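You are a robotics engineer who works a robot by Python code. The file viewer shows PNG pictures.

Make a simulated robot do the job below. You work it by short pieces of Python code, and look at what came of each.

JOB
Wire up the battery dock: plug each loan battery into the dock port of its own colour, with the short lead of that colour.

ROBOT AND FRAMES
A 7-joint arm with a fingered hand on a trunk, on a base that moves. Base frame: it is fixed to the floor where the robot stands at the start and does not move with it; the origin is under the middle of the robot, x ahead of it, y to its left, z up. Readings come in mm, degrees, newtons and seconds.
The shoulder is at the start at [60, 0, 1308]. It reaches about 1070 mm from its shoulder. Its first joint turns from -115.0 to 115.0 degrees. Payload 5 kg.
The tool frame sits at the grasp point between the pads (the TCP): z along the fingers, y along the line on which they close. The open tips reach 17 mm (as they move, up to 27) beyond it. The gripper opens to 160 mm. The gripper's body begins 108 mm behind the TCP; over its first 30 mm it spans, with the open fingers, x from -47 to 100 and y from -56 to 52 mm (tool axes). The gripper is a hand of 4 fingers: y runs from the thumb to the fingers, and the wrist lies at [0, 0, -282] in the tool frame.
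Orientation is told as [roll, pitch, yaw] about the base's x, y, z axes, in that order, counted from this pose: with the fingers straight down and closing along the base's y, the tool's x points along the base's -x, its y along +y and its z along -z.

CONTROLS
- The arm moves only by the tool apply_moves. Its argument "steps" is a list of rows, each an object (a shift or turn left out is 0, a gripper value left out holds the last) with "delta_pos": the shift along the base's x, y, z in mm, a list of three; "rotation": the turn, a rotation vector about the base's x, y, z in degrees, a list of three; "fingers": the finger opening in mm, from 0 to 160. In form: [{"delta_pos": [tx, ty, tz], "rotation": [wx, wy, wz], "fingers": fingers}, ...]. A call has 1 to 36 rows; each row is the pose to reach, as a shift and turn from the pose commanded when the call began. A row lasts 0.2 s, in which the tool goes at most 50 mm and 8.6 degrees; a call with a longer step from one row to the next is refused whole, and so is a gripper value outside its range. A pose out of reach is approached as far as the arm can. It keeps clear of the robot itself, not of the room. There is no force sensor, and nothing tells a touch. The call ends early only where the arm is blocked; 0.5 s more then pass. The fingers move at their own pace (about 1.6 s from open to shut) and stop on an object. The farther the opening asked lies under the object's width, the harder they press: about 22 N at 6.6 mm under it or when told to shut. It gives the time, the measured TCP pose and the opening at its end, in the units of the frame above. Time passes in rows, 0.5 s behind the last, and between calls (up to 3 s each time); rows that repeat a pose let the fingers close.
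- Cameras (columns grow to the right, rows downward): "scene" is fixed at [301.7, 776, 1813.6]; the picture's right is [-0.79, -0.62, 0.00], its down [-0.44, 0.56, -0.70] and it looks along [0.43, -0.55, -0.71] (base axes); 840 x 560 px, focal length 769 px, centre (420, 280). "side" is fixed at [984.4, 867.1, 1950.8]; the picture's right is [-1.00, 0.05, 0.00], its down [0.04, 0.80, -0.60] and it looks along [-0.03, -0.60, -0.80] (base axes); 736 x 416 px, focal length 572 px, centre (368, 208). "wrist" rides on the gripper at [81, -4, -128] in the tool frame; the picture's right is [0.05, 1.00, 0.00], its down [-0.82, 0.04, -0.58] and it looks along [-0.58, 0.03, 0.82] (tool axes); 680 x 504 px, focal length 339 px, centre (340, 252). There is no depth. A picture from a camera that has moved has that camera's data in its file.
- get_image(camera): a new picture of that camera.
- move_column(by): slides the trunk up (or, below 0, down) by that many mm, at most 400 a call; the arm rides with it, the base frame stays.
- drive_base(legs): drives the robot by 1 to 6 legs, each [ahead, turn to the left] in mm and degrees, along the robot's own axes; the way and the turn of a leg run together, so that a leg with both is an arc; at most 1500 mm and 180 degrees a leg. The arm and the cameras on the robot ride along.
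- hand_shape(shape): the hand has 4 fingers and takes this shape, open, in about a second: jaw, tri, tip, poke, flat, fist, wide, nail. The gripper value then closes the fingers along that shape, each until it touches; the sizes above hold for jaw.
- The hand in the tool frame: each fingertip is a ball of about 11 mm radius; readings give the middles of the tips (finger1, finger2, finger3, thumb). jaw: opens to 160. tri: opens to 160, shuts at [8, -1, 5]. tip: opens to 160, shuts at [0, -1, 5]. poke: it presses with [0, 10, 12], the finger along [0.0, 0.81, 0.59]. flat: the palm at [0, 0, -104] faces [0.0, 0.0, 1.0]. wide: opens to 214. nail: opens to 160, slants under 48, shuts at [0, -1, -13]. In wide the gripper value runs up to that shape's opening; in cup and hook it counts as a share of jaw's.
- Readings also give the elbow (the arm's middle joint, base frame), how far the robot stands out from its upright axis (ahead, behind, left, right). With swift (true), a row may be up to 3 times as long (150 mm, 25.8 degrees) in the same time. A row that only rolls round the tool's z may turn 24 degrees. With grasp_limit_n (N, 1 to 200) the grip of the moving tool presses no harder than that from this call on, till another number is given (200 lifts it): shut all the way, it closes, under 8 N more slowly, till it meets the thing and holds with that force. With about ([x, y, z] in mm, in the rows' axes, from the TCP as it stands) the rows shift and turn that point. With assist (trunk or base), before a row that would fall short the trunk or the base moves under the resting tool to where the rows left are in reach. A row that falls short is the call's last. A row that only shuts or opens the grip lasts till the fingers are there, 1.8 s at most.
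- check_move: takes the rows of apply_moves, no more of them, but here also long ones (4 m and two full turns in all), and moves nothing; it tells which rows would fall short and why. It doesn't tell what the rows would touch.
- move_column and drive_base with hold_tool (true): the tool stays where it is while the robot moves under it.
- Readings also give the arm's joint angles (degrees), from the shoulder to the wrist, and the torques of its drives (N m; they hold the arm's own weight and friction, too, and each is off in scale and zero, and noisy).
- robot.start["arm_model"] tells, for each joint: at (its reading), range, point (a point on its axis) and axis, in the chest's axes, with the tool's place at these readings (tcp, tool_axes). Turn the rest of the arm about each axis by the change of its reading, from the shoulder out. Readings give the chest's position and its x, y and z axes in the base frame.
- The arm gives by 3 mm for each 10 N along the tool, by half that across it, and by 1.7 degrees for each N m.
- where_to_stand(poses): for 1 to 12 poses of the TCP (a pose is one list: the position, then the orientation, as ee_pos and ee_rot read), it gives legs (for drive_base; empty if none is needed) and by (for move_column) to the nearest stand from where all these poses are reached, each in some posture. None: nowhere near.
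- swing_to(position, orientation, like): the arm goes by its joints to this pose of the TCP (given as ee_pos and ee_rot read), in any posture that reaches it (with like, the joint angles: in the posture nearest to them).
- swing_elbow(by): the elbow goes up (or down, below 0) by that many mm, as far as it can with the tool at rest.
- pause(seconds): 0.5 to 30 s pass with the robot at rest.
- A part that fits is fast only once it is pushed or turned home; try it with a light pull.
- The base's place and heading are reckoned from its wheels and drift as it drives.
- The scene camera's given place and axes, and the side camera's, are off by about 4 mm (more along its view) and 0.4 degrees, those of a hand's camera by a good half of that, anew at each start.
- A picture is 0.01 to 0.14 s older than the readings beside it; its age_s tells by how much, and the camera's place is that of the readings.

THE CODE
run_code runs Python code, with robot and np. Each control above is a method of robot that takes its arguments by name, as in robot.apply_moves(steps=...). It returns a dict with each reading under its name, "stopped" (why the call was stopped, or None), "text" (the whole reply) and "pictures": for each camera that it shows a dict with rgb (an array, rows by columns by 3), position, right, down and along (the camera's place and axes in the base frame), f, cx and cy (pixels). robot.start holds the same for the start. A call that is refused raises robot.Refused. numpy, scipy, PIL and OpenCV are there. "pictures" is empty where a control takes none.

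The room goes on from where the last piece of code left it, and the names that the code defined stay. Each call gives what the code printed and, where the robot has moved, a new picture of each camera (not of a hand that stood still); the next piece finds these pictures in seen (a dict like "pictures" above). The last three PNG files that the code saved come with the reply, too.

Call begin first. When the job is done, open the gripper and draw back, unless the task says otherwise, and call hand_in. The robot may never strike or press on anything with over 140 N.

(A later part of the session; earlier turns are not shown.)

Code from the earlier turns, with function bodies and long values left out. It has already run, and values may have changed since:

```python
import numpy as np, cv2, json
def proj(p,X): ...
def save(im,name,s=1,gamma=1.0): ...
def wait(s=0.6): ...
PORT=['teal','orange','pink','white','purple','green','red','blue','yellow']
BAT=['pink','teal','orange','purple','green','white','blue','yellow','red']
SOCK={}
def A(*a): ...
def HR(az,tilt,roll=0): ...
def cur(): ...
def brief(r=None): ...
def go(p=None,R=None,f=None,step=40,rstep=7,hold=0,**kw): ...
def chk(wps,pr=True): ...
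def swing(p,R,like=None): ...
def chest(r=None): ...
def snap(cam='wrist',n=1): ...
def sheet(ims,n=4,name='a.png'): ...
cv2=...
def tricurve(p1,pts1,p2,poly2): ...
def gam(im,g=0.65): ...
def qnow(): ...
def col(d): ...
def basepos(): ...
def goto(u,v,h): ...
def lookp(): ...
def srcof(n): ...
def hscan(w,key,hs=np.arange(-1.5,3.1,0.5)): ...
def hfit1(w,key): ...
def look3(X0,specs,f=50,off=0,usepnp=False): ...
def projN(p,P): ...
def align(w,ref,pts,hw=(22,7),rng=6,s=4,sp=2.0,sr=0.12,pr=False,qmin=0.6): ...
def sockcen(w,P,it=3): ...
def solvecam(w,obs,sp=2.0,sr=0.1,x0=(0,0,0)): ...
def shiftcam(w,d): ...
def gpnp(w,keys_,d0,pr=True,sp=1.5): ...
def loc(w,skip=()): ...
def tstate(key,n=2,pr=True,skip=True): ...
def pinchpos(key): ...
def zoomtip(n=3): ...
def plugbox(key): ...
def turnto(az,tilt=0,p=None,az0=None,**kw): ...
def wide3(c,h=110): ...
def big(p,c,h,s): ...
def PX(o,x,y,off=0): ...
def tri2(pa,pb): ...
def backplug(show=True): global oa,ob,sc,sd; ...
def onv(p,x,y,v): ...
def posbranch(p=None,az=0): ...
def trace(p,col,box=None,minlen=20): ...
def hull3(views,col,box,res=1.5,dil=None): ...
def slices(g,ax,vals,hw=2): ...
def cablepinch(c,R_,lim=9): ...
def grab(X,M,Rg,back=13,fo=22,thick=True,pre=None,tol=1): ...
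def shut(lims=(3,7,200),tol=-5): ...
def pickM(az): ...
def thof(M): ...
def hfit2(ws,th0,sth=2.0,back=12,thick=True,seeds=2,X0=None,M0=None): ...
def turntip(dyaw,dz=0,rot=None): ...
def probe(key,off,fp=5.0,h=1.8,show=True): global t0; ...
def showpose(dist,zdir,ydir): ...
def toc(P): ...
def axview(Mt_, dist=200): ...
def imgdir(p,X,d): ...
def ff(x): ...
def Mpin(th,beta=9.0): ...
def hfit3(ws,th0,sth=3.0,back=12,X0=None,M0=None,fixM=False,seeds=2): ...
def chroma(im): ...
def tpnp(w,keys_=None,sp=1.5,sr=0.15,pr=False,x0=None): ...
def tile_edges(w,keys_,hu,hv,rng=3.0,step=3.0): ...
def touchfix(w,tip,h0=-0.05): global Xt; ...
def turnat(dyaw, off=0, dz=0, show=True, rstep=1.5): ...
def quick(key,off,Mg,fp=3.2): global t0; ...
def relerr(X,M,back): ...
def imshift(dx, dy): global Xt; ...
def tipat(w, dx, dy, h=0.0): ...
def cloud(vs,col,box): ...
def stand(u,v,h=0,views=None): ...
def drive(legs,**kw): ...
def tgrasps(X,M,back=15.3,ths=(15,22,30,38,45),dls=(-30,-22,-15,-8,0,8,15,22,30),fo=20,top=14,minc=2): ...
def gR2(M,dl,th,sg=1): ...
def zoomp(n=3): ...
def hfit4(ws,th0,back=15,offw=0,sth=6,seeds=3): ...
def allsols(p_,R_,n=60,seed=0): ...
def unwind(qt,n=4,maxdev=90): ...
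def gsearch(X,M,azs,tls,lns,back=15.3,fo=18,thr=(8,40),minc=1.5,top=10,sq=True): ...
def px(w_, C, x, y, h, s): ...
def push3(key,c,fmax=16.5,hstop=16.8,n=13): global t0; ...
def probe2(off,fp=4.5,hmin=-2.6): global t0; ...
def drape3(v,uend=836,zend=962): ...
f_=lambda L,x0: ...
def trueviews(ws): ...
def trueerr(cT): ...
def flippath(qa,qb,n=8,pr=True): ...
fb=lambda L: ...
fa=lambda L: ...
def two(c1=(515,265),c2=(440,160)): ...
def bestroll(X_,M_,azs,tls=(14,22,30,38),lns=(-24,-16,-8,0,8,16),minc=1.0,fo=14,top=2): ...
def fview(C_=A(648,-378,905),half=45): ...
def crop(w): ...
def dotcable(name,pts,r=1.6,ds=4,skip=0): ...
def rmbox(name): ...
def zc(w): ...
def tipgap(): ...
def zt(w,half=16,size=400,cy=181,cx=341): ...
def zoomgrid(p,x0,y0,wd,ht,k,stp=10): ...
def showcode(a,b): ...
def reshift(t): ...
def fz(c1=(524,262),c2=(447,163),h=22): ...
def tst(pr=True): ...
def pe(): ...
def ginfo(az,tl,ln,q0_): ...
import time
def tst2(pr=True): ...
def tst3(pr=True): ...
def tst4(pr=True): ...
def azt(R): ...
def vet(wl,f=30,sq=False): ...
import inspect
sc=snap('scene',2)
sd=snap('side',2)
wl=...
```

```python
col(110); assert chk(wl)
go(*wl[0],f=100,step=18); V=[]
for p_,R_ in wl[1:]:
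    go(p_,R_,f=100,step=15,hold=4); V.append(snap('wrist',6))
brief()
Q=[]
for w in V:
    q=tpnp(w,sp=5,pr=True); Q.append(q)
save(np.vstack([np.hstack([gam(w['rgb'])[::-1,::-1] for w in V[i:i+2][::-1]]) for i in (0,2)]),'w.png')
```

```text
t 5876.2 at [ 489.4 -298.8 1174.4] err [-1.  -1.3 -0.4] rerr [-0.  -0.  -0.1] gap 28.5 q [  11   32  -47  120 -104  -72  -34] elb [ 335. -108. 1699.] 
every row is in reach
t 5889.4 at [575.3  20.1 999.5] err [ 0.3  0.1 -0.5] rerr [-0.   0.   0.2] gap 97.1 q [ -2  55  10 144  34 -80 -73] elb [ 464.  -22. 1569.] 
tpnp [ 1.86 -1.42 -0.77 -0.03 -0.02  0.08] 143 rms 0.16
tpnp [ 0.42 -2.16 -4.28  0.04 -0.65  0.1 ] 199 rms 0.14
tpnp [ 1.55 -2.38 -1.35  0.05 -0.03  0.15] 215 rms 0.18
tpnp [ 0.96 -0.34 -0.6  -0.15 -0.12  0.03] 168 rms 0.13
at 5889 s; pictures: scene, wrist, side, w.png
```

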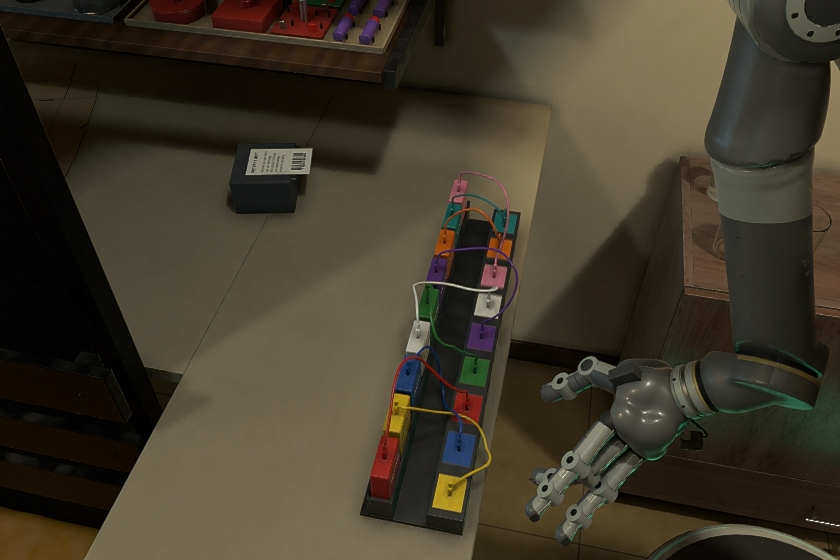

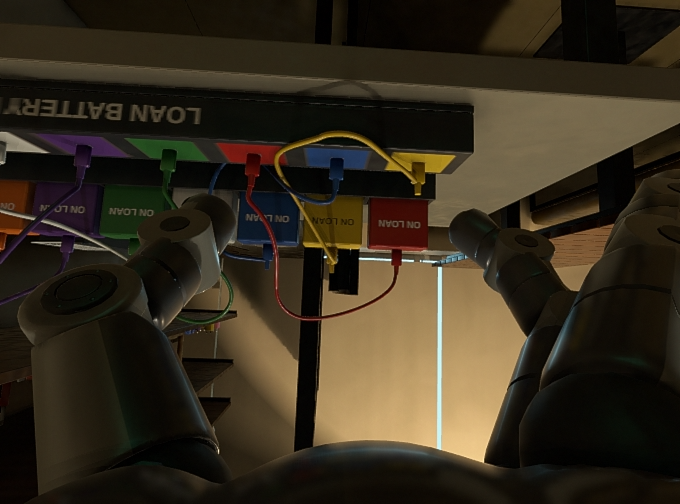

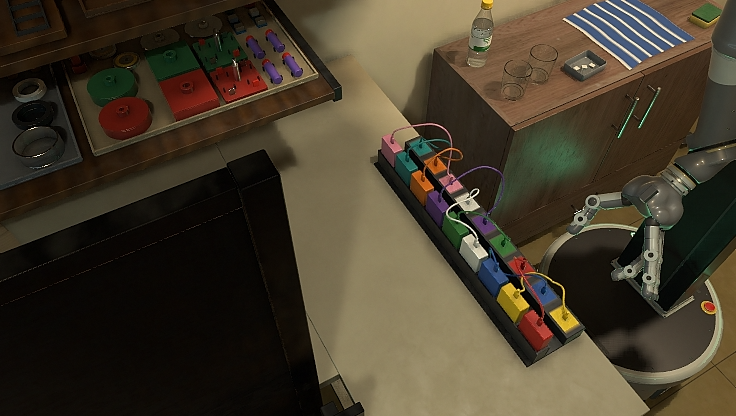

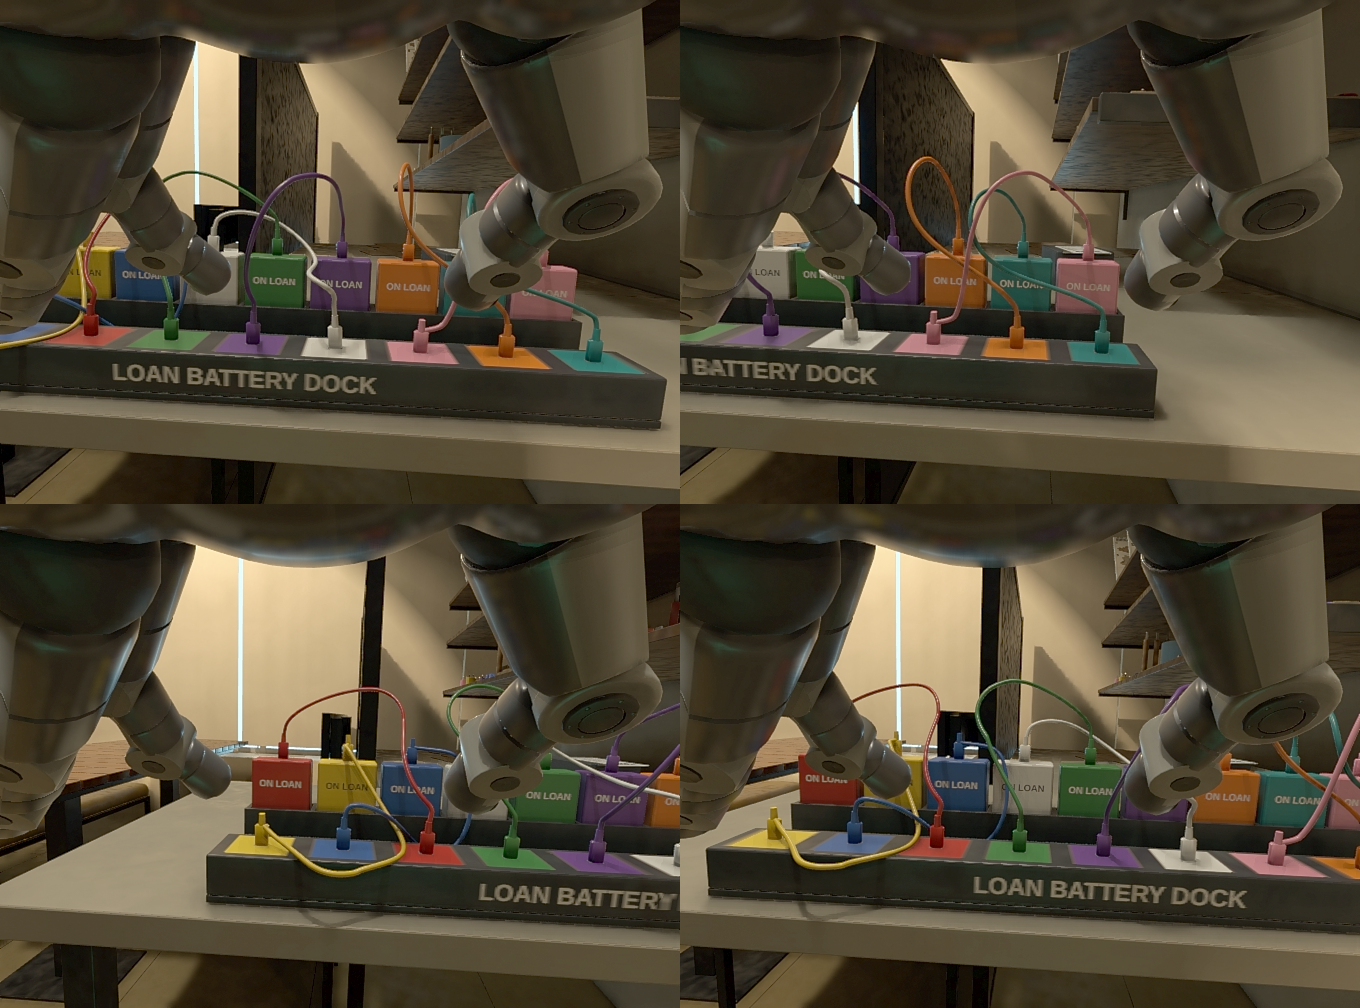

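```python
def foot(k_,q,half=14,size=266):
    c=np.array(proj(q,SOCK[k_]+A(0,0,7))).ravel()[:2]
    Mx=np.float32([[1,0,half-c[0]],[0,1,half-c[1]]])*(size/(2*half))
    im=cv2.warpAffine(q['rgb'],Mx,(size,size),flags=cv2.INTER_CUBIC)[::-1,::-1].astype(float)
    hi=np.percentile(im,99.5); im=np.ascontiguousarray((255*np.clip(im/hi,0,1)**0.7).astype(np.uint8))
    cv2.putText(im,k_,(3,14),0,0.5,(255,255,255),1); return im
vs=[-380,-250,-115,20]
def best(k_): 
    return Q[int(np.argmin([abs(SOCK[k_][1]-v-12) for v in vs]))]
sheet([foot('P'+c,best('P'+c),half=17) for c in PORT],5,'p.png')
sheet([foot('B'+c,best('B'+c),half=13) for c in BAT],5,'b.png')
```

```text
at 5889 s; pictures: p.png, b.png
```

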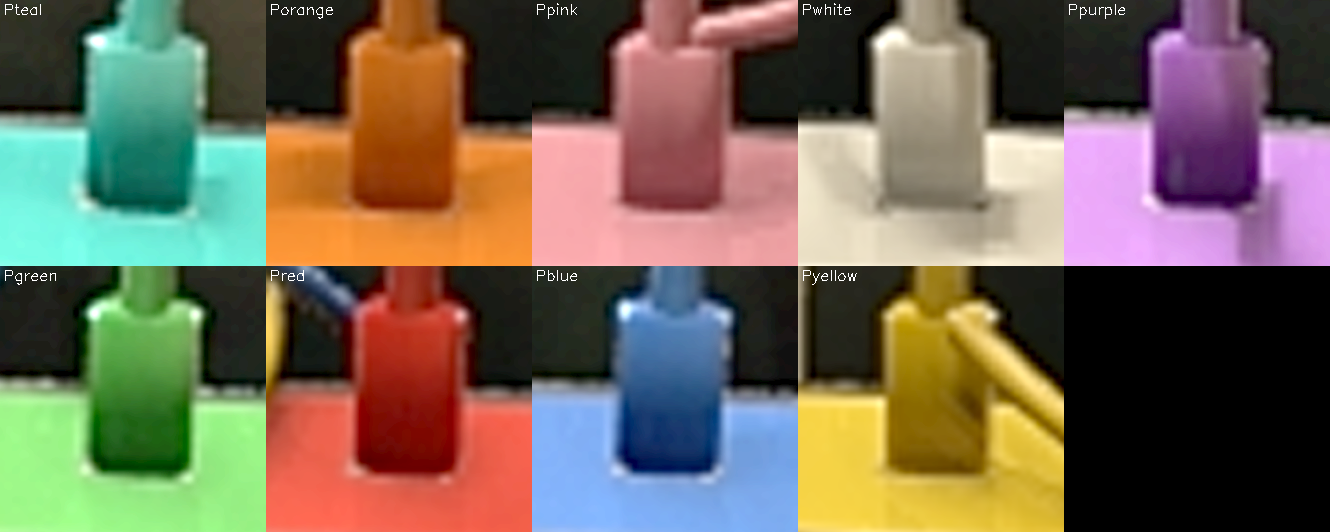

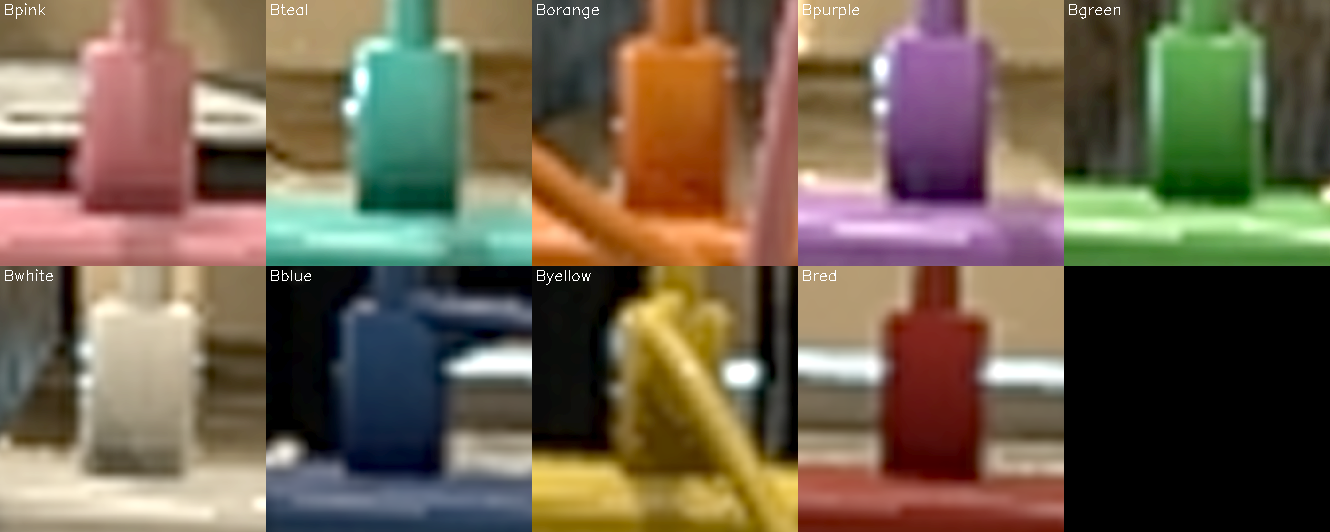

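```python
wl=[(A(572,20,1080),HR(0,30)),(A(555,10,1170),HR(0,10))]
vet(wl,f=120)
go(*wl[0],step=15); go(*wl[1],f=120,step=15,hold=2); drive([[-60,0]]); swing(*cur(),like=qnow()); go(f=160,hold=6); wait(3); brief()
s0=robot.start['pictures']
sc=snap('scene',2); sd=snap('side',2)
save(np.vstack([np.hstack([s0['scene']['rgb'],sc['rgb']]),np.hstack([cv2.resize(s0['side']['rgb'],(840,475)),cv2.resize(sd['rgb'],(840,475))])]),'cmp.png')
```

```text
[ 572.   20. 1080.] [ -4.  28.   7. 143.  28. -26. -96.] 0.0 (131.5, 'thnail', 'archG9') (361.0, 18, 'archP8')
[ 555.   10. 1170.] [ -40.   17.  -35.  131.   12.   30. -108.] 0.0 (182.9, 'thnail', 'archP8') (415.0, 18, 'archG7')
every row is in reach
True
base [ -1. -36.] 0.5 
t 5900.5 at [ 496.2   10.2 1170.3] err [0.4 0.2 0.3] rerr [ 0. -0. -0.] gap 160.0 q [ -39   17  -35  131   12   31 -108] elb [ 186.   36. 1742.]
at 5901 s; pictures: scene, wrist, side, cmp.png
```

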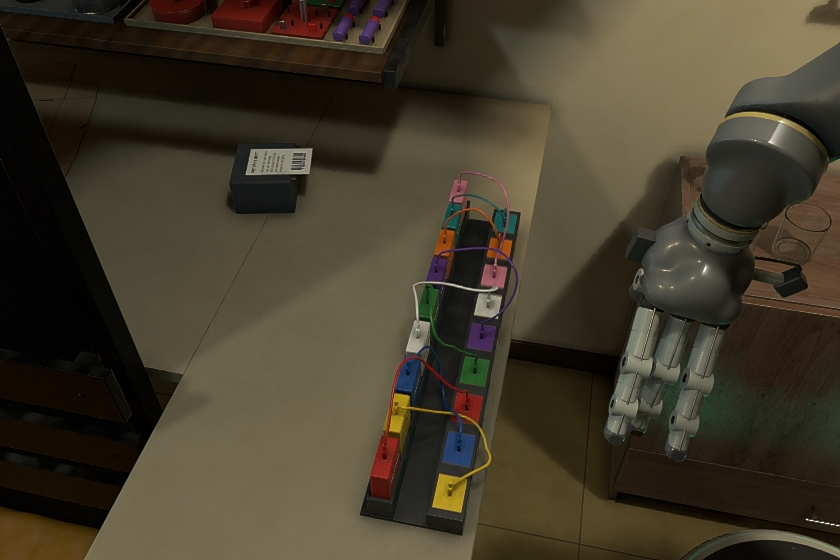

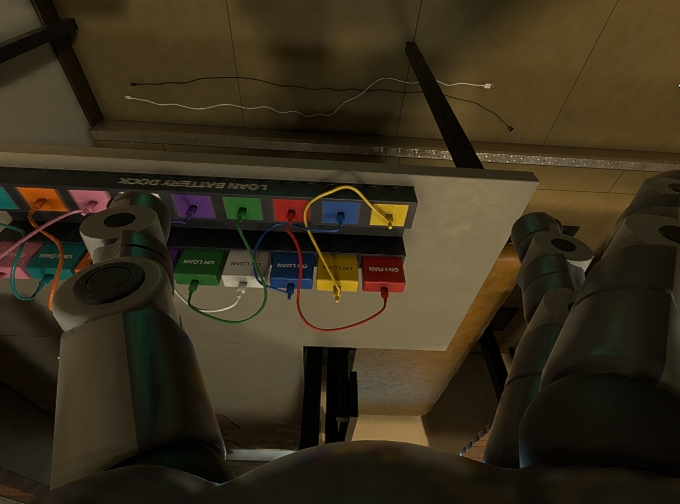

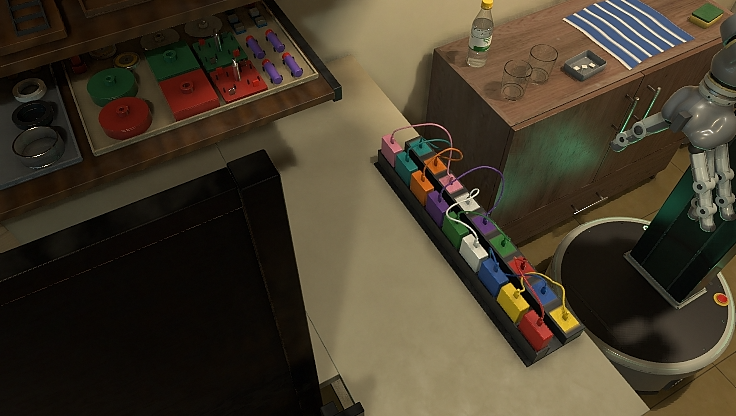

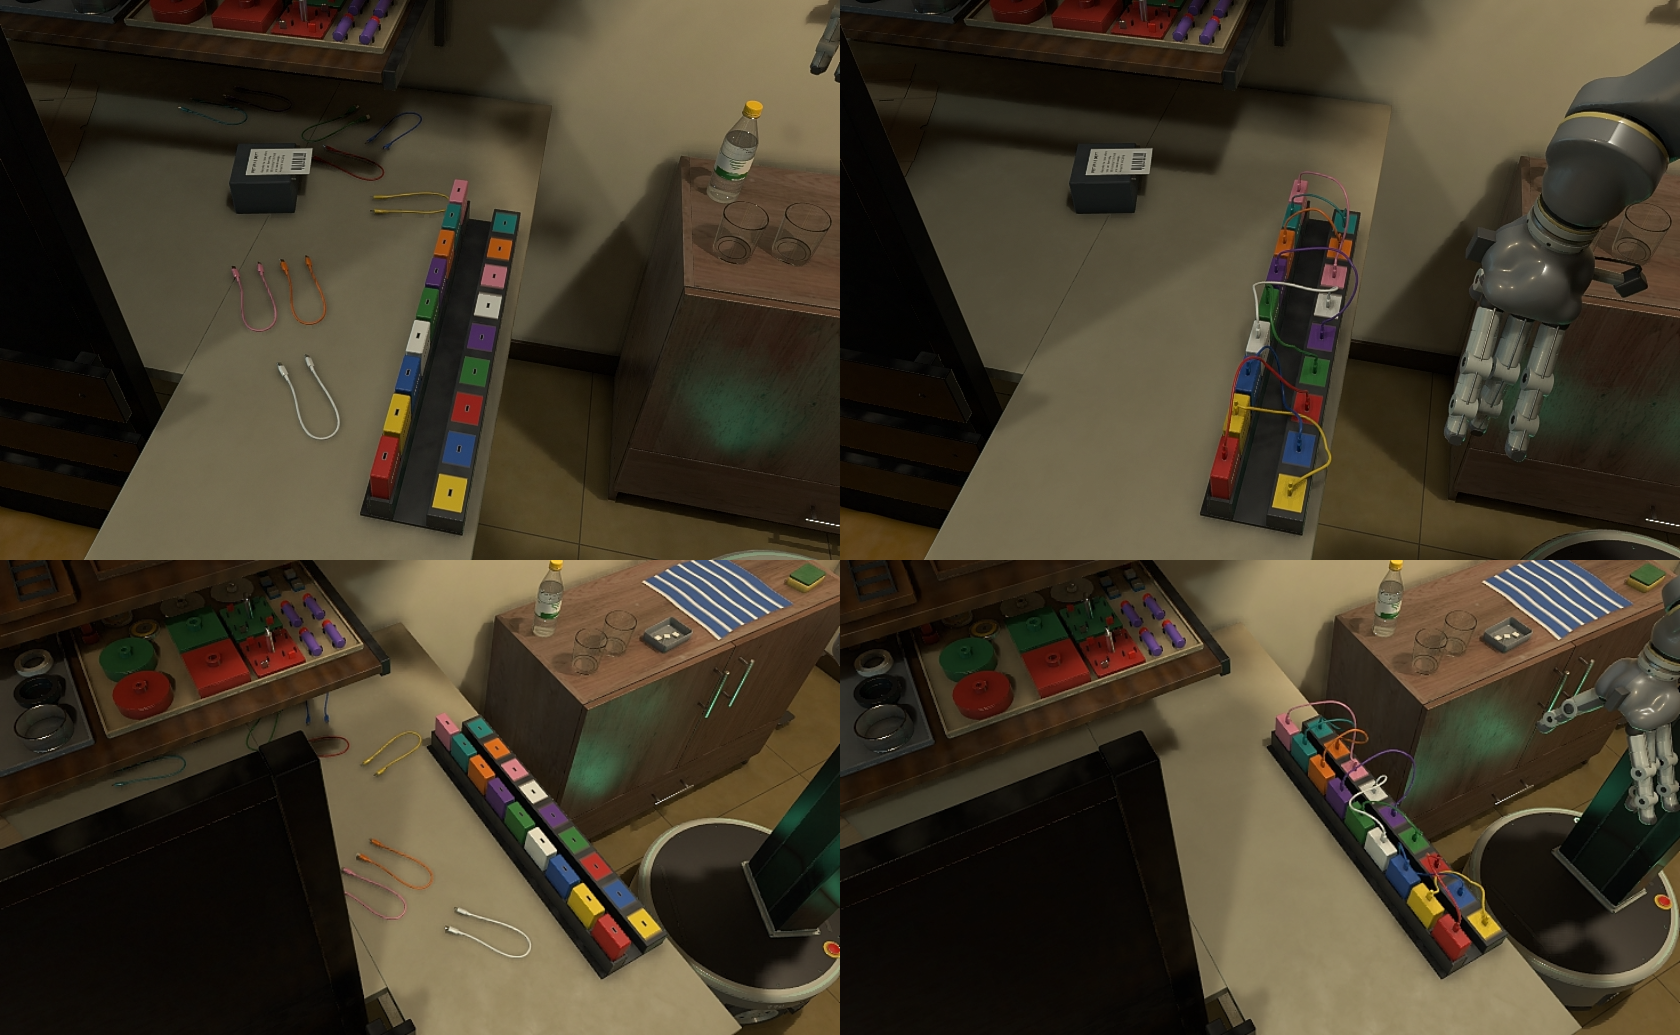

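Request:
hand_in()

```text
Handed in.
```

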